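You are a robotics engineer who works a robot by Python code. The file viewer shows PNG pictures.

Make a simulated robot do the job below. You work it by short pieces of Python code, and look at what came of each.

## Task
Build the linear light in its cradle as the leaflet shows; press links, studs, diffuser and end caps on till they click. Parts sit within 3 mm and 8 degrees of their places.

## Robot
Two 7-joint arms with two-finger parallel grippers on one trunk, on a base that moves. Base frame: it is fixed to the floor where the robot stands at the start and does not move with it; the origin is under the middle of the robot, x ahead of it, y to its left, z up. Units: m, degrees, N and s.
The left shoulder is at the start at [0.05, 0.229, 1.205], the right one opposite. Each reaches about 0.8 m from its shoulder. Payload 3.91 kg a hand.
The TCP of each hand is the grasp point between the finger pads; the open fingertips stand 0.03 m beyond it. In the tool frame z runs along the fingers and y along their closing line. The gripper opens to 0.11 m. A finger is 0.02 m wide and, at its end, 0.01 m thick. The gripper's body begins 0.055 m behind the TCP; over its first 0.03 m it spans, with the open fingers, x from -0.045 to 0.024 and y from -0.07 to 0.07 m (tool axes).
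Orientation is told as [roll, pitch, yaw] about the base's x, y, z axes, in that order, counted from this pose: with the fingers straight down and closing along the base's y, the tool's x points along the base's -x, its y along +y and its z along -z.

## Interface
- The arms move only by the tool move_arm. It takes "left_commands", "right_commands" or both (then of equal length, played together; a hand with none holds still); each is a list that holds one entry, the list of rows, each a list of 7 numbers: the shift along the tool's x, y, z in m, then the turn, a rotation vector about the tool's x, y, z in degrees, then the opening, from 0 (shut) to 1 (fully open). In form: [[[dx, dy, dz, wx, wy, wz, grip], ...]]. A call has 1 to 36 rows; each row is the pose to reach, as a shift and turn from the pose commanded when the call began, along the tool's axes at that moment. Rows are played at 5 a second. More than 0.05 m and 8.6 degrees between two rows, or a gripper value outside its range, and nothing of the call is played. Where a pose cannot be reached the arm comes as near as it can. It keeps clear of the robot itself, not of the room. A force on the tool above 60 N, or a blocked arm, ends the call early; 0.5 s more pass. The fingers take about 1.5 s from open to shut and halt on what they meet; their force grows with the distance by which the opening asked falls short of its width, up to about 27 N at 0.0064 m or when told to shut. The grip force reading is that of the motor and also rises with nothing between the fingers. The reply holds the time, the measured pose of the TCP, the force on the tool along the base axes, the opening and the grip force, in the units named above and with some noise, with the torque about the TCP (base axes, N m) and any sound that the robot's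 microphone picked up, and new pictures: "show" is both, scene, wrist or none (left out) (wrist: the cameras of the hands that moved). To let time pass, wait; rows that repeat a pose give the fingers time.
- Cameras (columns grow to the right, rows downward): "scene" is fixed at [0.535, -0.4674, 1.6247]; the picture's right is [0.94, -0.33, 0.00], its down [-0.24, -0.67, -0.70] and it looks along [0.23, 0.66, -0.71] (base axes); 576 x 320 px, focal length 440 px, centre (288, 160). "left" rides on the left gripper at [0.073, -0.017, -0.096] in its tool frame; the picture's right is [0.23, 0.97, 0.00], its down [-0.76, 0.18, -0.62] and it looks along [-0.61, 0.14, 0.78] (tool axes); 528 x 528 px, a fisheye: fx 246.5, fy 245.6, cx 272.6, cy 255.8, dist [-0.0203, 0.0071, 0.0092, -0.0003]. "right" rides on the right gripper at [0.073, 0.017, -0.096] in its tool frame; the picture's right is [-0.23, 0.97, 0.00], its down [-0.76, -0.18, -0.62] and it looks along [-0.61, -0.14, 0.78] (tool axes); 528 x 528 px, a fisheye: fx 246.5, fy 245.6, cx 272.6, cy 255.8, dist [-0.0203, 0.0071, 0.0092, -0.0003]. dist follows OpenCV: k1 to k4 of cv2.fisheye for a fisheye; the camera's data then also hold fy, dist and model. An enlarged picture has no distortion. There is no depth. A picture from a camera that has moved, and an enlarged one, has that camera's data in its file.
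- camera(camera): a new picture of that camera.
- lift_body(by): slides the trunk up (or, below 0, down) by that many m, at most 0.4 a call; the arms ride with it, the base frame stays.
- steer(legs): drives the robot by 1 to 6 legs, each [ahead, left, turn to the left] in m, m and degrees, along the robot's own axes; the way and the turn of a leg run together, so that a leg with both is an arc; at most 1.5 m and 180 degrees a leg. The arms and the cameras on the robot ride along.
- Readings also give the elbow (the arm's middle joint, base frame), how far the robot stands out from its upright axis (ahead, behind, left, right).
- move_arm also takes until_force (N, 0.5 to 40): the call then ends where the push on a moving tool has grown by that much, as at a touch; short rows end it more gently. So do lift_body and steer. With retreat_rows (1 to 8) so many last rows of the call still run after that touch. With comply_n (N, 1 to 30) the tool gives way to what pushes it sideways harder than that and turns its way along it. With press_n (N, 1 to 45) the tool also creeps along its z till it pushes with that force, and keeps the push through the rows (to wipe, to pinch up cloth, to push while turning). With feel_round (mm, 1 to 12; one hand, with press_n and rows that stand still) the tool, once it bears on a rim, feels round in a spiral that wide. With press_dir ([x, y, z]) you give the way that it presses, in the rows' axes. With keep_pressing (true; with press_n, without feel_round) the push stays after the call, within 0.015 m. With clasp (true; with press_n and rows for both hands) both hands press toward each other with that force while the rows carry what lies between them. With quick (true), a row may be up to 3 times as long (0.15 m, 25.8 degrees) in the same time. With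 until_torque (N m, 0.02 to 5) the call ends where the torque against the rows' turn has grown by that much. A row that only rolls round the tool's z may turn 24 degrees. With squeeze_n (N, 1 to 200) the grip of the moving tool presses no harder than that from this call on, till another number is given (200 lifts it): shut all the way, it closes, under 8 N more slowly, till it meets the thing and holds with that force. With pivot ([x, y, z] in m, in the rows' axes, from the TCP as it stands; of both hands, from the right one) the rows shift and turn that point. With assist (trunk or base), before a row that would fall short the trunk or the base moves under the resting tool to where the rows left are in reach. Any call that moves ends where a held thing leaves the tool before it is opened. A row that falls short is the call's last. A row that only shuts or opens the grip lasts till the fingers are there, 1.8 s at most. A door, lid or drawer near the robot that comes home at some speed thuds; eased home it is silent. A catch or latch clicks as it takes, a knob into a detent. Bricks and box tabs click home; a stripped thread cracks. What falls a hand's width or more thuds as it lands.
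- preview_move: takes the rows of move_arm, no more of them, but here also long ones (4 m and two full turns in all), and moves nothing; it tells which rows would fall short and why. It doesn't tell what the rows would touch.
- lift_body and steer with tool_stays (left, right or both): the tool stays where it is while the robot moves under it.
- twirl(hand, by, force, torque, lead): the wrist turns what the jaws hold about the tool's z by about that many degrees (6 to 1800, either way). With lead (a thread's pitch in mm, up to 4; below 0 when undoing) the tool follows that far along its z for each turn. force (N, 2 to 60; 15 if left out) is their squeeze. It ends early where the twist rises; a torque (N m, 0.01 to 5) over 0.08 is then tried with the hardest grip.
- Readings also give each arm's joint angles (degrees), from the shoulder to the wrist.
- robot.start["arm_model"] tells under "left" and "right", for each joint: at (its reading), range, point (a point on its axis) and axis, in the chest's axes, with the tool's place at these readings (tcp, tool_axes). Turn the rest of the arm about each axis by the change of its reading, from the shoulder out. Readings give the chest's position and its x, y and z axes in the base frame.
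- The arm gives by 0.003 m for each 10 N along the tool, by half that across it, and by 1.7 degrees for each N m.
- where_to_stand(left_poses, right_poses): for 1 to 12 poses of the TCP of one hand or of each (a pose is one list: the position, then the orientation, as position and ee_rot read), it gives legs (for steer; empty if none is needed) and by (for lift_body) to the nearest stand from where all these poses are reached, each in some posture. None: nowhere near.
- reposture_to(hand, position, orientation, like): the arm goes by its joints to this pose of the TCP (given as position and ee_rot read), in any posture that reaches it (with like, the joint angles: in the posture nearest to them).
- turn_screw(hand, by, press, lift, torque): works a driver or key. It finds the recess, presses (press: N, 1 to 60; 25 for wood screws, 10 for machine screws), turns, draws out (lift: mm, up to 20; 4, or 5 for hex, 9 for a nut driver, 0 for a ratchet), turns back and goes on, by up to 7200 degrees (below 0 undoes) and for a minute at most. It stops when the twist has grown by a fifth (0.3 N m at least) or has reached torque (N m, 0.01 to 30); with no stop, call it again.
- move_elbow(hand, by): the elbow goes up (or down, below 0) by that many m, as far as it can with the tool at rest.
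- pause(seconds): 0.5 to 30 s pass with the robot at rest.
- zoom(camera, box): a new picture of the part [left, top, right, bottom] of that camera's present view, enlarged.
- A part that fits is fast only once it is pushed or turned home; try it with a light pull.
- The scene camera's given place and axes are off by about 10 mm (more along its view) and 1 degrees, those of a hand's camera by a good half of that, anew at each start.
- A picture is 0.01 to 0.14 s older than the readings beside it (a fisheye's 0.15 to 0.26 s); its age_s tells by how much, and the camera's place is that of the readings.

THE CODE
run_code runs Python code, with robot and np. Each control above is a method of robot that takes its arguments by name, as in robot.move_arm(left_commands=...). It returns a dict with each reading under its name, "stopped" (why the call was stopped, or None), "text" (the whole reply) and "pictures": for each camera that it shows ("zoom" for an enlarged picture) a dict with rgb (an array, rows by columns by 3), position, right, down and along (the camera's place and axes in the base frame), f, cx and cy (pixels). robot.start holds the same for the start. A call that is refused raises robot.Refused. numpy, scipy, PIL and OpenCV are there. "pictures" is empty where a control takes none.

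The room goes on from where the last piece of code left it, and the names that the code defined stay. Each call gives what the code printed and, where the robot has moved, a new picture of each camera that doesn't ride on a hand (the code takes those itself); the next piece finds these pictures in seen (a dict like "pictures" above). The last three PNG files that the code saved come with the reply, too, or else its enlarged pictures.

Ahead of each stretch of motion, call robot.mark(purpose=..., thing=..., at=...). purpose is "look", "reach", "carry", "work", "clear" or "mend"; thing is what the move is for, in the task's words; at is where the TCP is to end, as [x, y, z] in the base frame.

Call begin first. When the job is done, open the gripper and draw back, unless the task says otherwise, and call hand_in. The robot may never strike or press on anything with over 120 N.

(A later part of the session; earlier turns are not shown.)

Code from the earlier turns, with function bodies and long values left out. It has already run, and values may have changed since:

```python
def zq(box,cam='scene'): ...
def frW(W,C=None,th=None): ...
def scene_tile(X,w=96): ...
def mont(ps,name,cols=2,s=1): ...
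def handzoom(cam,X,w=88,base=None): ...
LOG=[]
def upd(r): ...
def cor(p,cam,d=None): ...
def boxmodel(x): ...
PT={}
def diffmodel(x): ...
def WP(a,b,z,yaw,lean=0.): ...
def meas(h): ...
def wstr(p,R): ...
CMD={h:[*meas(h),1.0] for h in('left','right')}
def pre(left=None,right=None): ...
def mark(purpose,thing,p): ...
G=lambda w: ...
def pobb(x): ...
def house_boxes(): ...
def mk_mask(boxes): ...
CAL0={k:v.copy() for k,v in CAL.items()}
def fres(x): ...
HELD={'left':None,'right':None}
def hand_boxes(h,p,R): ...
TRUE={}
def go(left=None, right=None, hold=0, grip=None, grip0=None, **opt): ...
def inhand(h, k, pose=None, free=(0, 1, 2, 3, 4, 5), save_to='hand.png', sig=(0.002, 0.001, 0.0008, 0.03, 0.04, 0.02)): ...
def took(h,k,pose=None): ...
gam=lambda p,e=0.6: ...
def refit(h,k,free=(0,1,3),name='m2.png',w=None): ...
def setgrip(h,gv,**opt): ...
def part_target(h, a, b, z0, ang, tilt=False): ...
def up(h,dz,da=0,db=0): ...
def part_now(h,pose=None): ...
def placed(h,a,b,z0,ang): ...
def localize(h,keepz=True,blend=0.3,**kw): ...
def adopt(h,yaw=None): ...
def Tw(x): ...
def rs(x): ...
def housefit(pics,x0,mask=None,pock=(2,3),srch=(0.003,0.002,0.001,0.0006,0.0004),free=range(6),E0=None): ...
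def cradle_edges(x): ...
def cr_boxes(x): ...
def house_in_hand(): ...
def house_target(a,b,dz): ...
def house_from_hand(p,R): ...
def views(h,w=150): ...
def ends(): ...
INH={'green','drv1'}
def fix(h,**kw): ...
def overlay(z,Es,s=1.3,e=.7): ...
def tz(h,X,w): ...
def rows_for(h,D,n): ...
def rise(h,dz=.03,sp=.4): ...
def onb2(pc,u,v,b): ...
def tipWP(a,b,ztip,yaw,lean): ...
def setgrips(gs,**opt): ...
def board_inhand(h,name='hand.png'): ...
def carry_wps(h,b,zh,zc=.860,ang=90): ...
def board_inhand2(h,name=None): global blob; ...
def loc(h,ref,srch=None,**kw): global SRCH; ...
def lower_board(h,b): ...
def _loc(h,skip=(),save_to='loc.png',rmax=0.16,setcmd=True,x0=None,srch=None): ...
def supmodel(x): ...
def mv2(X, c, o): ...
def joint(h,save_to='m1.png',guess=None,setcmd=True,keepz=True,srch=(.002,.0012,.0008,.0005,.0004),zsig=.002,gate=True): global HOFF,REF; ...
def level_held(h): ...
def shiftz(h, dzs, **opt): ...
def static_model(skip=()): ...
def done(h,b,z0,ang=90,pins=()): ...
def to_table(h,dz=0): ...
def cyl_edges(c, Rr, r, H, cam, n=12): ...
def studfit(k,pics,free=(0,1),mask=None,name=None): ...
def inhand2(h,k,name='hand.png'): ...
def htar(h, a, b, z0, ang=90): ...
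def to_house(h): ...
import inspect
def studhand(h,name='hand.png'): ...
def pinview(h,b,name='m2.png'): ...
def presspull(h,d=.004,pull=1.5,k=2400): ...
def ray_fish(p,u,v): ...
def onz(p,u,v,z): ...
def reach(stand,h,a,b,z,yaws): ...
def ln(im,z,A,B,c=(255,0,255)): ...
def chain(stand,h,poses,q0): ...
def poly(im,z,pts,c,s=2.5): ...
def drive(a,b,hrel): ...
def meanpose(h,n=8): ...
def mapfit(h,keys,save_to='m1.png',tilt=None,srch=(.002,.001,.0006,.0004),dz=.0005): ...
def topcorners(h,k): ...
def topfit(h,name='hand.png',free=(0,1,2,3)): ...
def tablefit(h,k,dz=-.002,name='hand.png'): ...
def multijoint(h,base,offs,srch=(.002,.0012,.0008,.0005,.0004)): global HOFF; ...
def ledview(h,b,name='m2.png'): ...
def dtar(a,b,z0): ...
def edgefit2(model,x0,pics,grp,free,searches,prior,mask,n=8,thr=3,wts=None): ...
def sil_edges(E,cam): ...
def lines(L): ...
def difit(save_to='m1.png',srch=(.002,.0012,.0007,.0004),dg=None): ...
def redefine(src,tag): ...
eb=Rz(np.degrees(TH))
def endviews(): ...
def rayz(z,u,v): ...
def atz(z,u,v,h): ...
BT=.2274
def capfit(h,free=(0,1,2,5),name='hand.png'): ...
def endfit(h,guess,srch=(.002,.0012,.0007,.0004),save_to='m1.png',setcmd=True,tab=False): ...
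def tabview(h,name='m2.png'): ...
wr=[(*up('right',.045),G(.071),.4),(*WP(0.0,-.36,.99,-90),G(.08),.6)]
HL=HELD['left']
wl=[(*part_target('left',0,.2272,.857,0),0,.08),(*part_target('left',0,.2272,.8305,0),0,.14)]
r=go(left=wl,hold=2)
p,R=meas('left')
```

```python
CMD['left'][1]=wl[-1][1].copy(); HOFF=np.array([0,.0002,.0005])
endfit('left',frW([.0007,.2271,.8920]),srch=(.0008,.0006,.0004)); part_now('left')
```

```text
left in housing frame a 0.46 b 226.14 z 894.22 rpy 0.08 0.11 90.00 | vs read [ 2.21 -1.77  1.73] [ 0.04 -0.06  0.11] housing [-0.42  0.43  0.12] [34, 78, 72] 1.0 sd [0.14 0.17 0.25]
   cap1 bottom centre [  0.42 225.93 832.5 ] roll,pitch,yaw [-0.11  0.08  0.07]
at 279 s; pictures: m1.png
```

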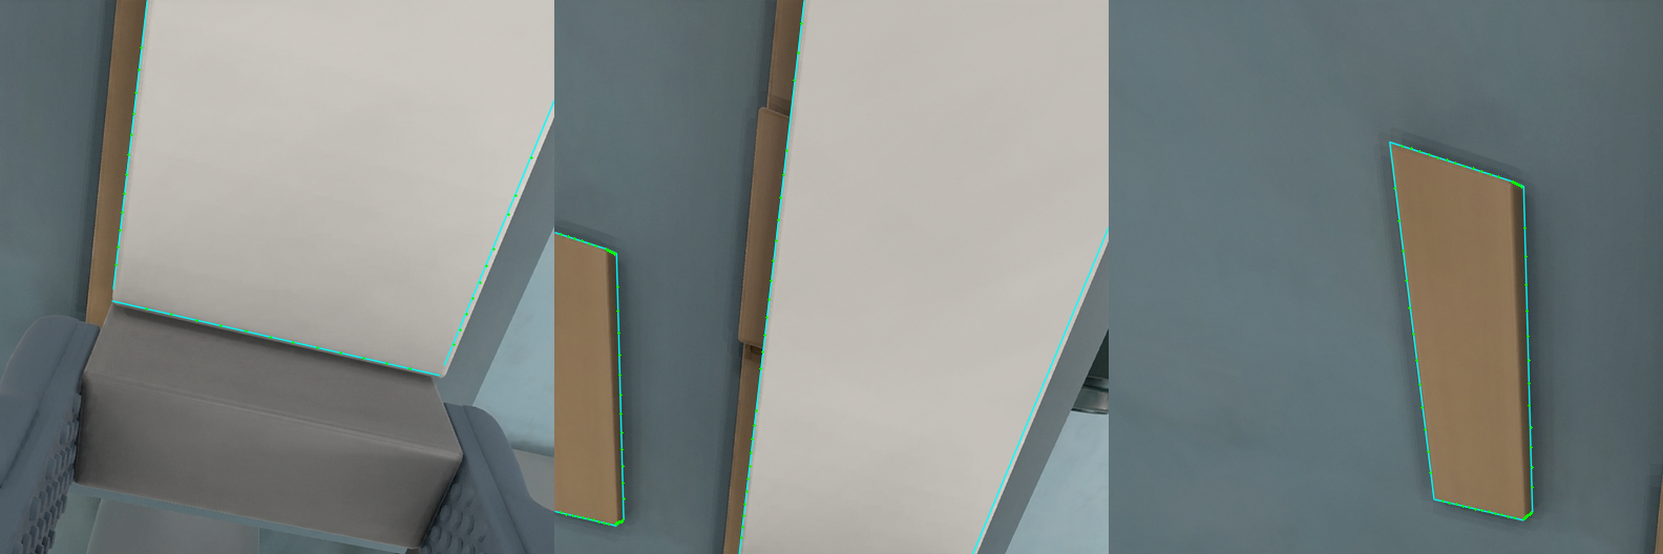

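```python
src=inspect.getsource(endfit).replace("setcmd=True,tab=False","setcmd=True,sups=True").replace("HS,TB=arr(hs),arr(tb)","HS,TB=arr(hs),arr(tb if sups else [(frW([0,0,-5]),frW([0,0,-5.001]))])")
redefine(src,'endfit2')
CMD['left'][1]=wl[-1][1].copy()
endfit('left',frW([.0007,.2271,.8920]),srch=(.0008,.0006,.0004),sups=False); part_now('left')
```

```text
left in housing frame a 0.71 b 226.55 z 892.08 rpy 0.15 0.12 89.99 | vs read [ 2.46 -1.36 -0.41] [0.  0.  0.1] housing [-0.    0.2   0.03] [36, 44, 0] 1.0 sd [0.15 0.17 0.23]
   cap1 bottom centre [  0.6  226.33 830.36] roll,pitch,yaw [-0.12  0.15  0.06]
at 279 s; pictures: m1.png
```

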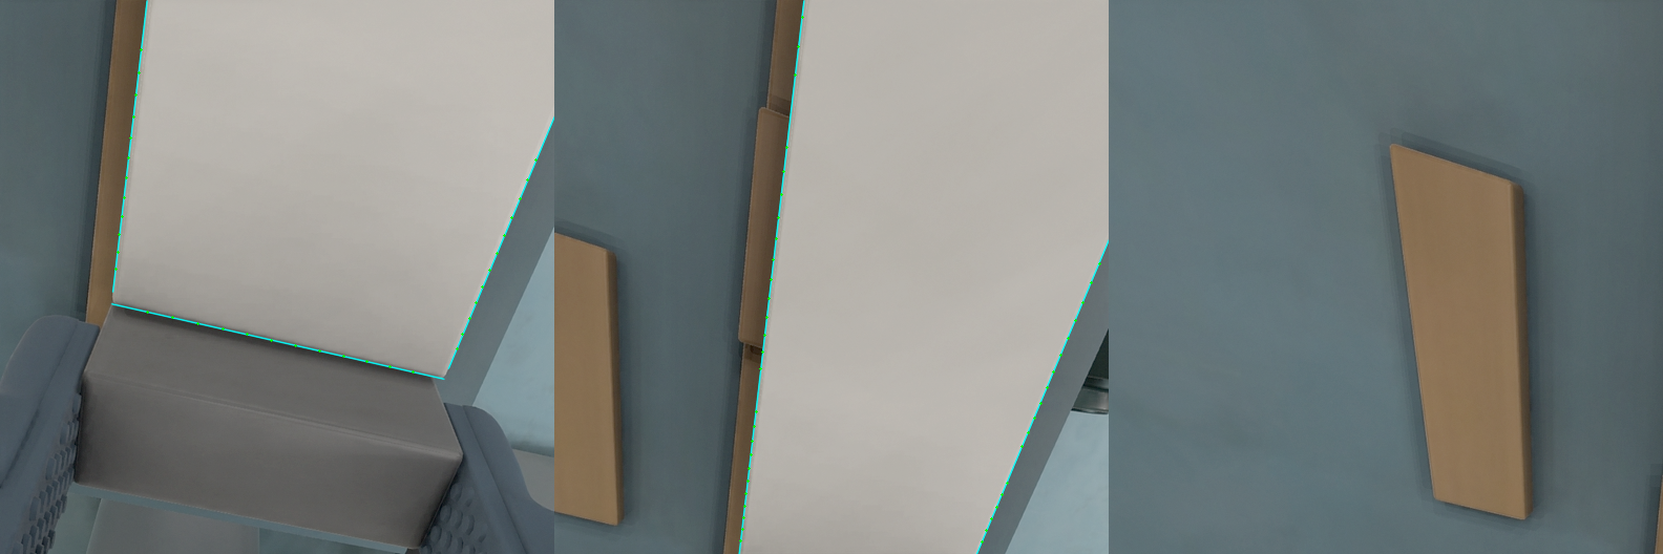

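```python
mark('work','end cap',part_target('left',0,BT,.8094,0)[0])
wl=[(*part_target('left',.0001,.2270,.8280,0),0,.03)]; r=go(left=wl)
r=upd(robot.move_arm(left_commands=[[[0,0,0,0,0,0,0.]]*3],press_n=12,feel_round=3))
print([l for l in r['text'].split('\n') if not l.startswith(('right','chest','trunk','stands'))])
p,R=meas('left'); print('read',wstr(p,R))
endfit('left',p+eb@np.array([.0015,-.001,-.0008]),srch=(.002,.0015,.001,.0006,.0004),setcmd=False,sups=False); part_now('left')
```

```text
left F(a,b,z) [ 0.1 -0.3 -1.1] T [-0.01, 0.01, 0.01] open 0.057 grip 27.1 q [74.3, 65.1, -99.3, 128.3, -110.1, 76.1, -26.7]
t 280.3 stopped None ["left joints allow a turn about the tool's z of: [150.0, -200.0]"] chest z 1.2028
   left est a 1.97 b 227.52 z 890.90 rpy 0.23 -0.04 89.93 | off aim mm [1.92 0.42 1.19] rows 4
['t: 283.1', 'left_position: [0.5663, 0.3563, 0.8714]', 'left_ee_rot: [0.0, 0.0, 109.9]', 'left_wrist_force: [-0.7, 0.5, -0.5]', 'left_mean force: [-0.37, 0.51, 2.12]', 'left_torque: [-0.01, 0.01, -0.03]', 'left_opening: 0.057', 'left_grip_force: 27.5', 'left_joint angles: [71.7, 64.2, -100.2, 126.7, -113.1, 73.9, -26.5]', 'left_elbow: [0.3454, 0.5412, 1.1504]', "left joints allow a turn about the tool's z of: [150.0, -200.0]", 'the left tool went since the first touch: [-0.0001, 0.0004, -0.0009]', 'robot x, y, heading: [0.3585, 0.0045, 23.1]', 'heard: snap', 'stopped in row 3 (left hand): it sank and bears again, or is held from two sides; the commanded pose is now the measured one']
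read a -1.71 b 228.86 z 871.89 rpy -0.06 0.07 89.88
left in housing frame a 0.24 b 227.71 z 870.37 rpy -0.06 0.07 89.94 | vs read [ 1.95 -1.15 -1.52] [ 0.   -0.    0.05] housing [-0.    0.2   0.03] [30, 31, 0] 1.0 sd [0.15 0.17 0.23]
   cap1 bottom centre [  0.36 227.53 808.65] roll,pitch,yaw [-0.07 -0.06  0.  ]
at 283 s; pictures: scene, m1.png
```

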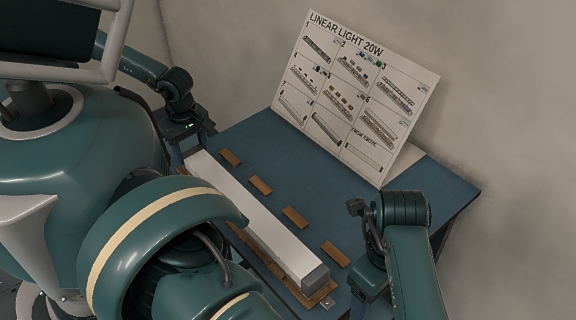

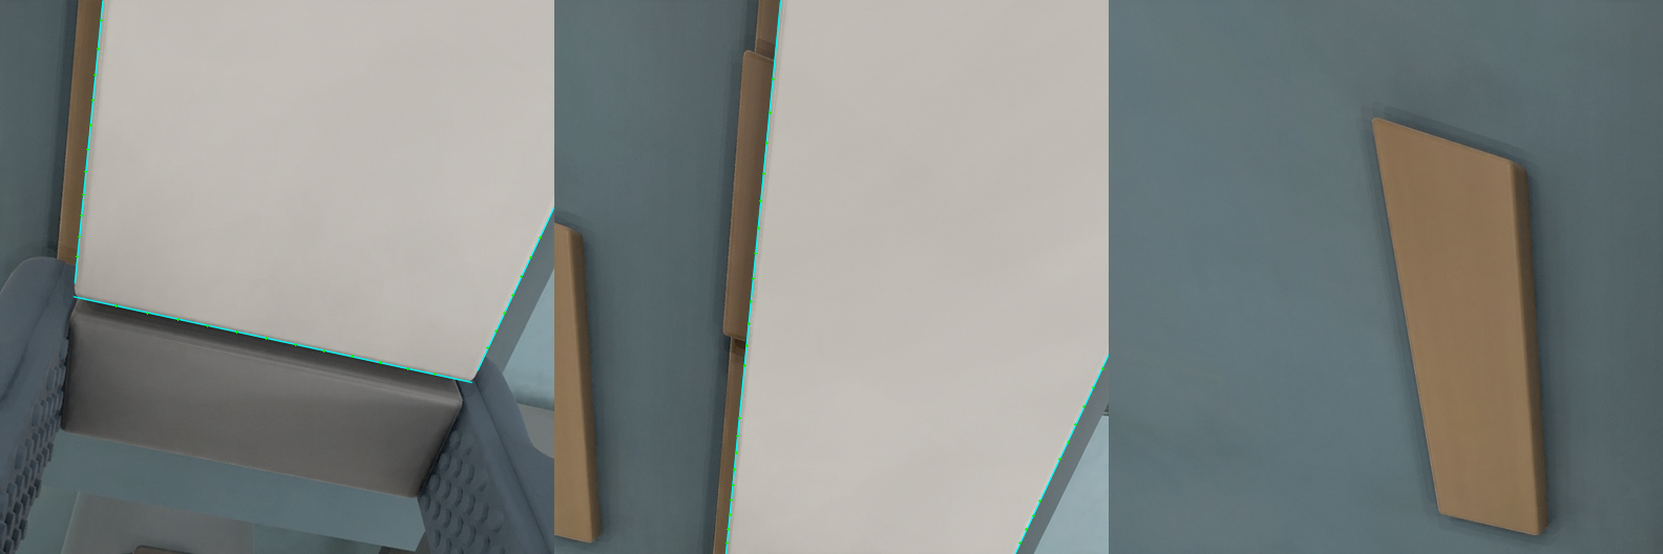

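```python
CMD['left'][0]=TRUE['left'][0].copy(); CMD['left'][1]=TRUE['left'][1].copy()
r=presspull('left',d=.006,pull=1.8,k=2400)
```

```text
left F(a,b,z) [-2.1  2.4 15.8] T [-0.03, 0.14, 0.03] open 0.057 grip 27.2 q [71.6, 64.1, -100.1, 126.4, -113.1, 73.9, -26.6]
t 284.0 stopped None ["left joints allow a turn about the tool's z of: [150.0, -200.0]"] chest z 1.204
press [-3.21, 2.04, 16.12] None
left F(a,b,z) [ 0.4 -0.7 -2.9] T [-0.02, -0.04, -0.02] open 0.057 grip 27.8 q [71.6, 64.2, -100.0, 126.7, -113.1, 74.0, -26.5]
t 284.9 stopped None ["left joints allow a turn about the tool's z of: [150.0, -200.0]"] chest z 1.2046
pull [0.42, -0.41, -2.37] None
at 285 s; pictures: scene
```

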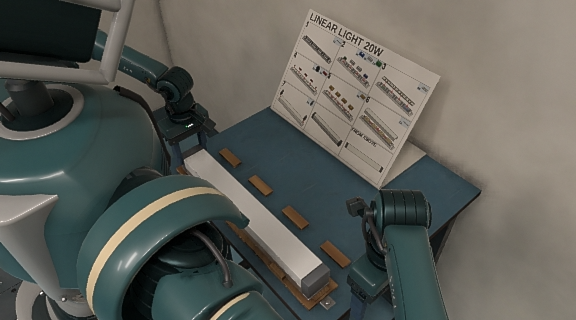

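```python
mark('clear','end cap',frW([0,.36,.99]))
r=shiftz('left',[-.002,-.002]); print(r.get('heard')); r=setgrip('left',G(.071)); print(r.get('heard'))
placed('left',0,.2274,.8094,0); INH.add('cap1')
wl=[(*up('left',.045),G(.071),.4),(*WP(0.0,.36,.99,90),G(.08),.6)]
r=go(left=wl); print(r.get('heard'))
print([(i,[s for s in l.split('\n') if s.startswith(('t:','heard'))]) for i,l in enumerate(LOG) if 'heard' in l])
zs=[cor(scene_tile(frW([0,b,.835]),80),'scene',CAL0['scene']) for b in (.2,-.21)]
Es=[e for k in('cap1','cap2') for e in boxmodel(PT[k])]+diffmodel(PT['diff'])
mont([gam(z,.6) for z in zs]+[overlay(z,Es,1,.6) for z in zs],'m1.png',2,1.35)
zl=handzoom('left',frW([0,.225,.835]),110); zr=handzoom('right',frW([0,-.225,.835]),110)
mont([gam(zl,.7),gam(zr,.7)],'m2.png',2,1.3)
mont([gam(zq([150,5,490,320]),.7)],'m3.png',1,2)
```

```text
left F(a,b,z) [-0.1  0.8  2.5] T [-0.04, 0.0, 0.01] open 0.057 grip 26.9 q [71.5, 64.2, -100.0, 126.6, -113.1, 74.0, -26.5]
t 285.4 stopped None ["left joints allow a turn about the tool's z of: [150.0, -200.0]"] chest z 1.2048
None
left F(a,b,z) [ 1.  -0.2  0. ] T [-0.02, 0.01, 0.01] open 0.0708 grip 0.1 q [71.4, 64.1, -100.1, 126.5, -113.2, 73.9, -26.5]
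t 286.4 stopped None ["left joints allow a turn about the tool's z of: [150.0, -200.0]"] chest z 1.2047
None
left F(a,b,z) [ 0.3  0.5 -0.4] T [-0.02, 0.0, 0.0] open 0.0799 grip 0.1 q [82.8, 88.3, -87.3, 124.6, -92.7, 86.4, -56.6]
t 289.1 stopped None ["left joints allow a turn about the tool's z of: [110.0, -220.0]"] chest z 1.2047
   left est a 1.52 b 360.21 z 989.95 rpy 0.05 0.19 89.84 | off aim mm [ 1.52  0.21 -0.05] rows 12
None
[(62, ['t: 123.7', 'heard: snap']), (71, ['t: 137.8', 'heard: snap']), (79, ['t: 151.0', 'heard: snap']), (82, ['t: 153.4', 'heard: pop']), (83, ['t: 154.2', 'heard: snap']), (92, ['t: 168.4', 'heard: snap']), (105, ['t: 189.6', 'heard: snap']), (138, ['t: 256.6', 'heard: snap']), (146, ['t: 269.9', 'heard: snap']), (154, ['t: 283.1', 'heard: snap'])]
at 289 s; pictures: scene, m1.png, m2.png, m3.png
```

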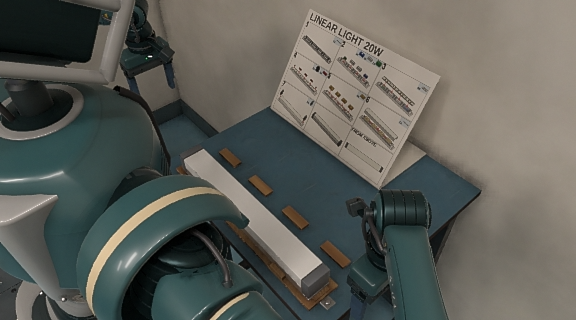

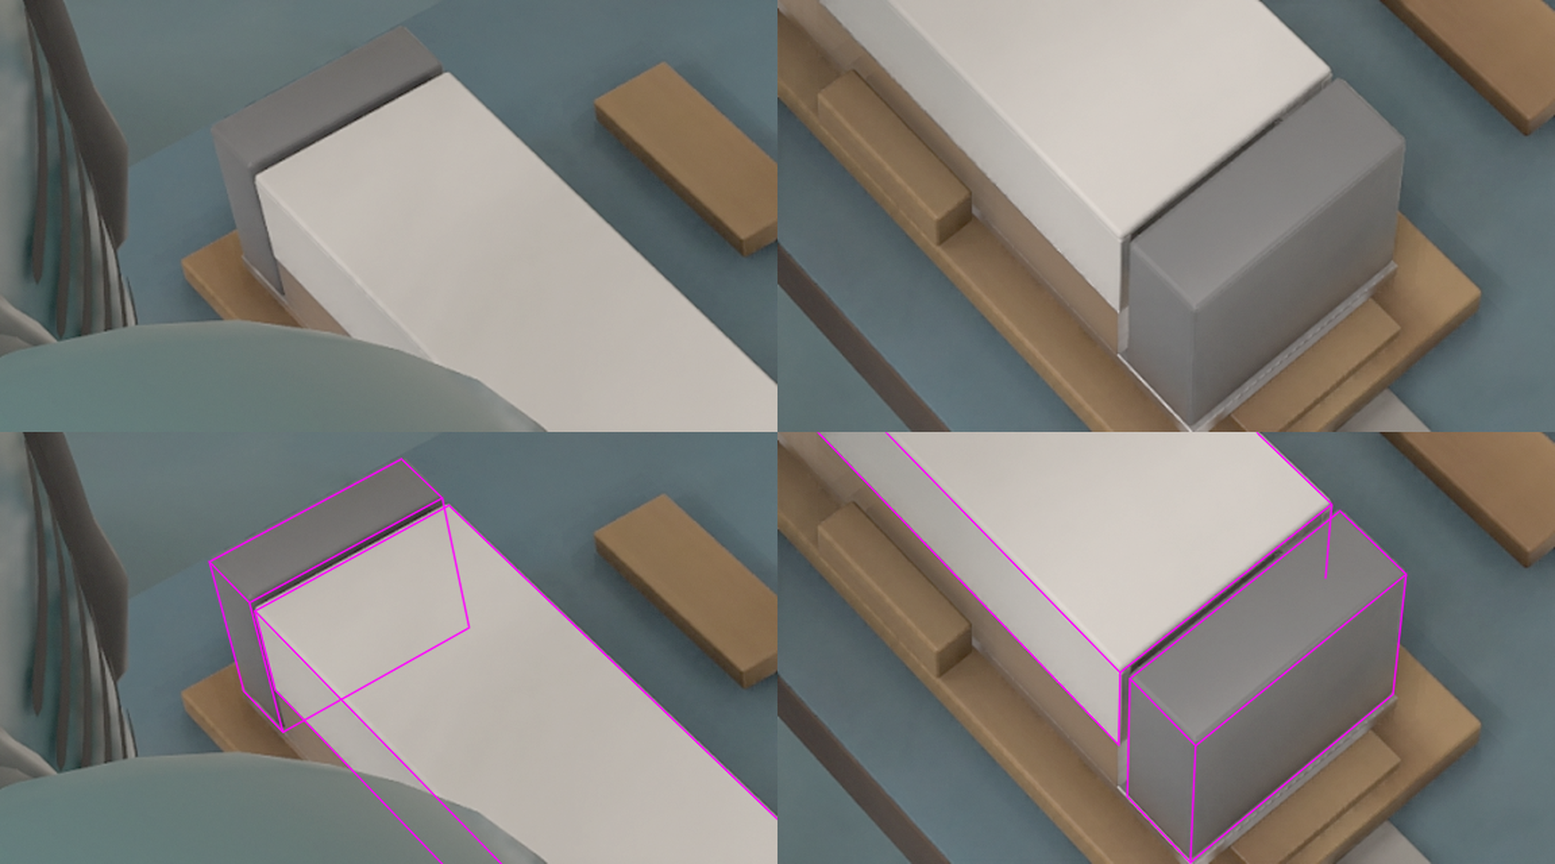

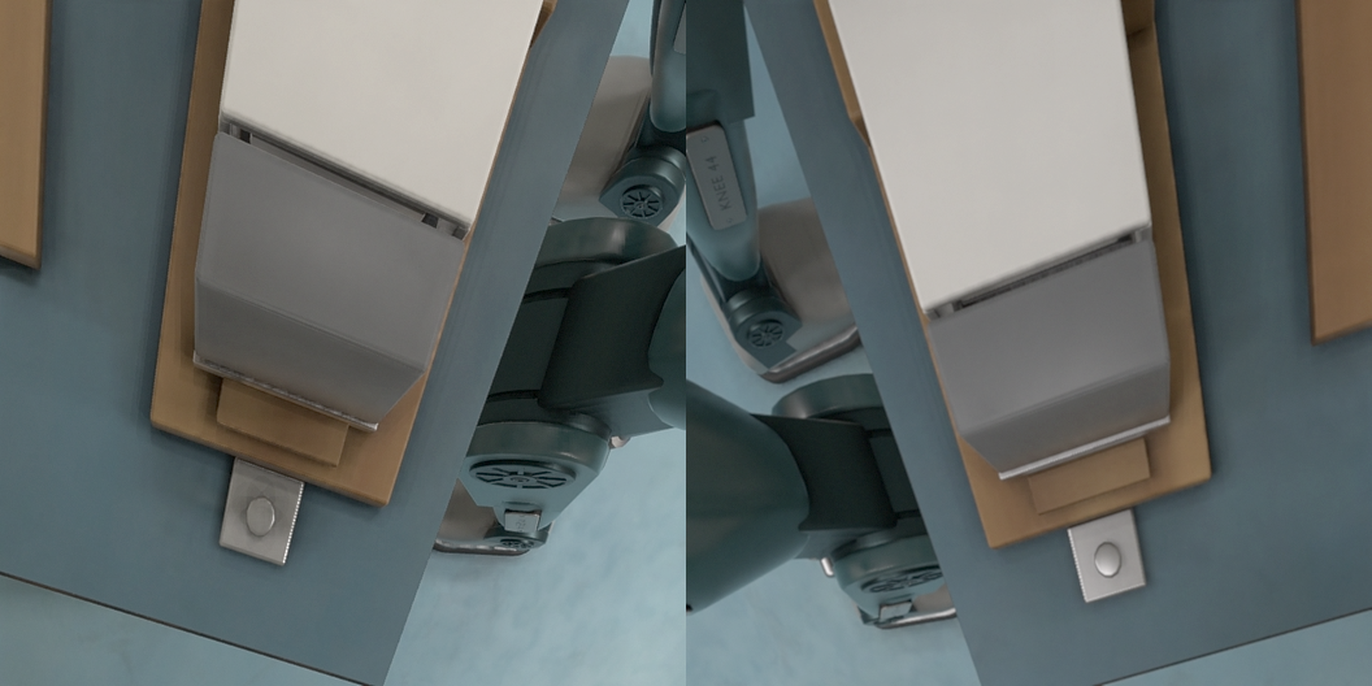

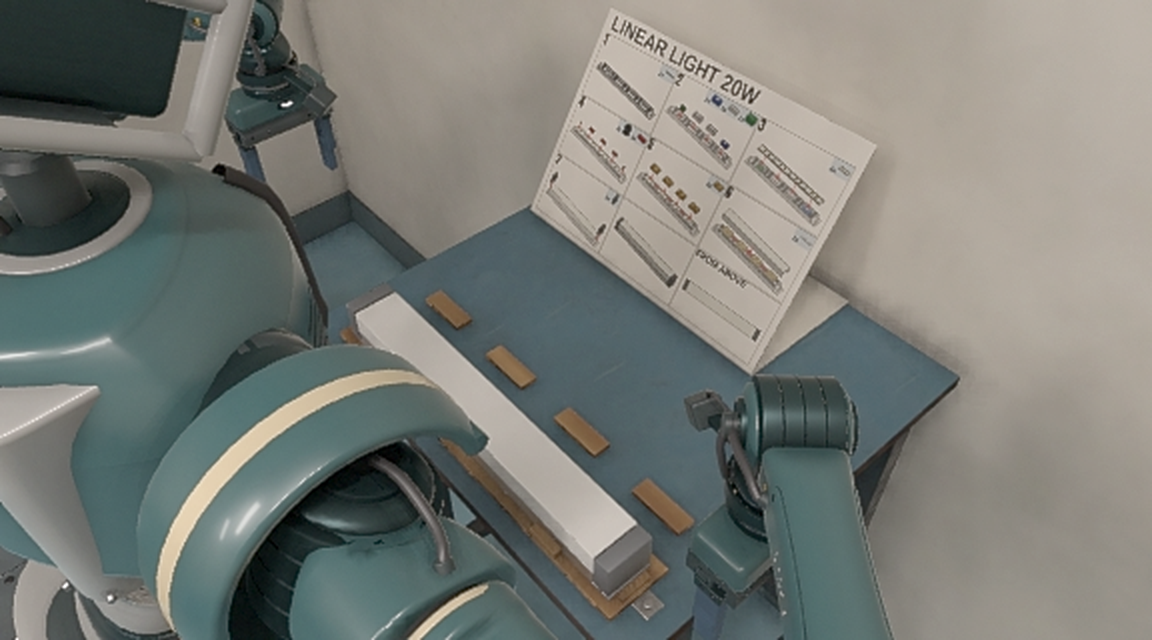

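Request:
hand_in()

```text
Handed in.
```

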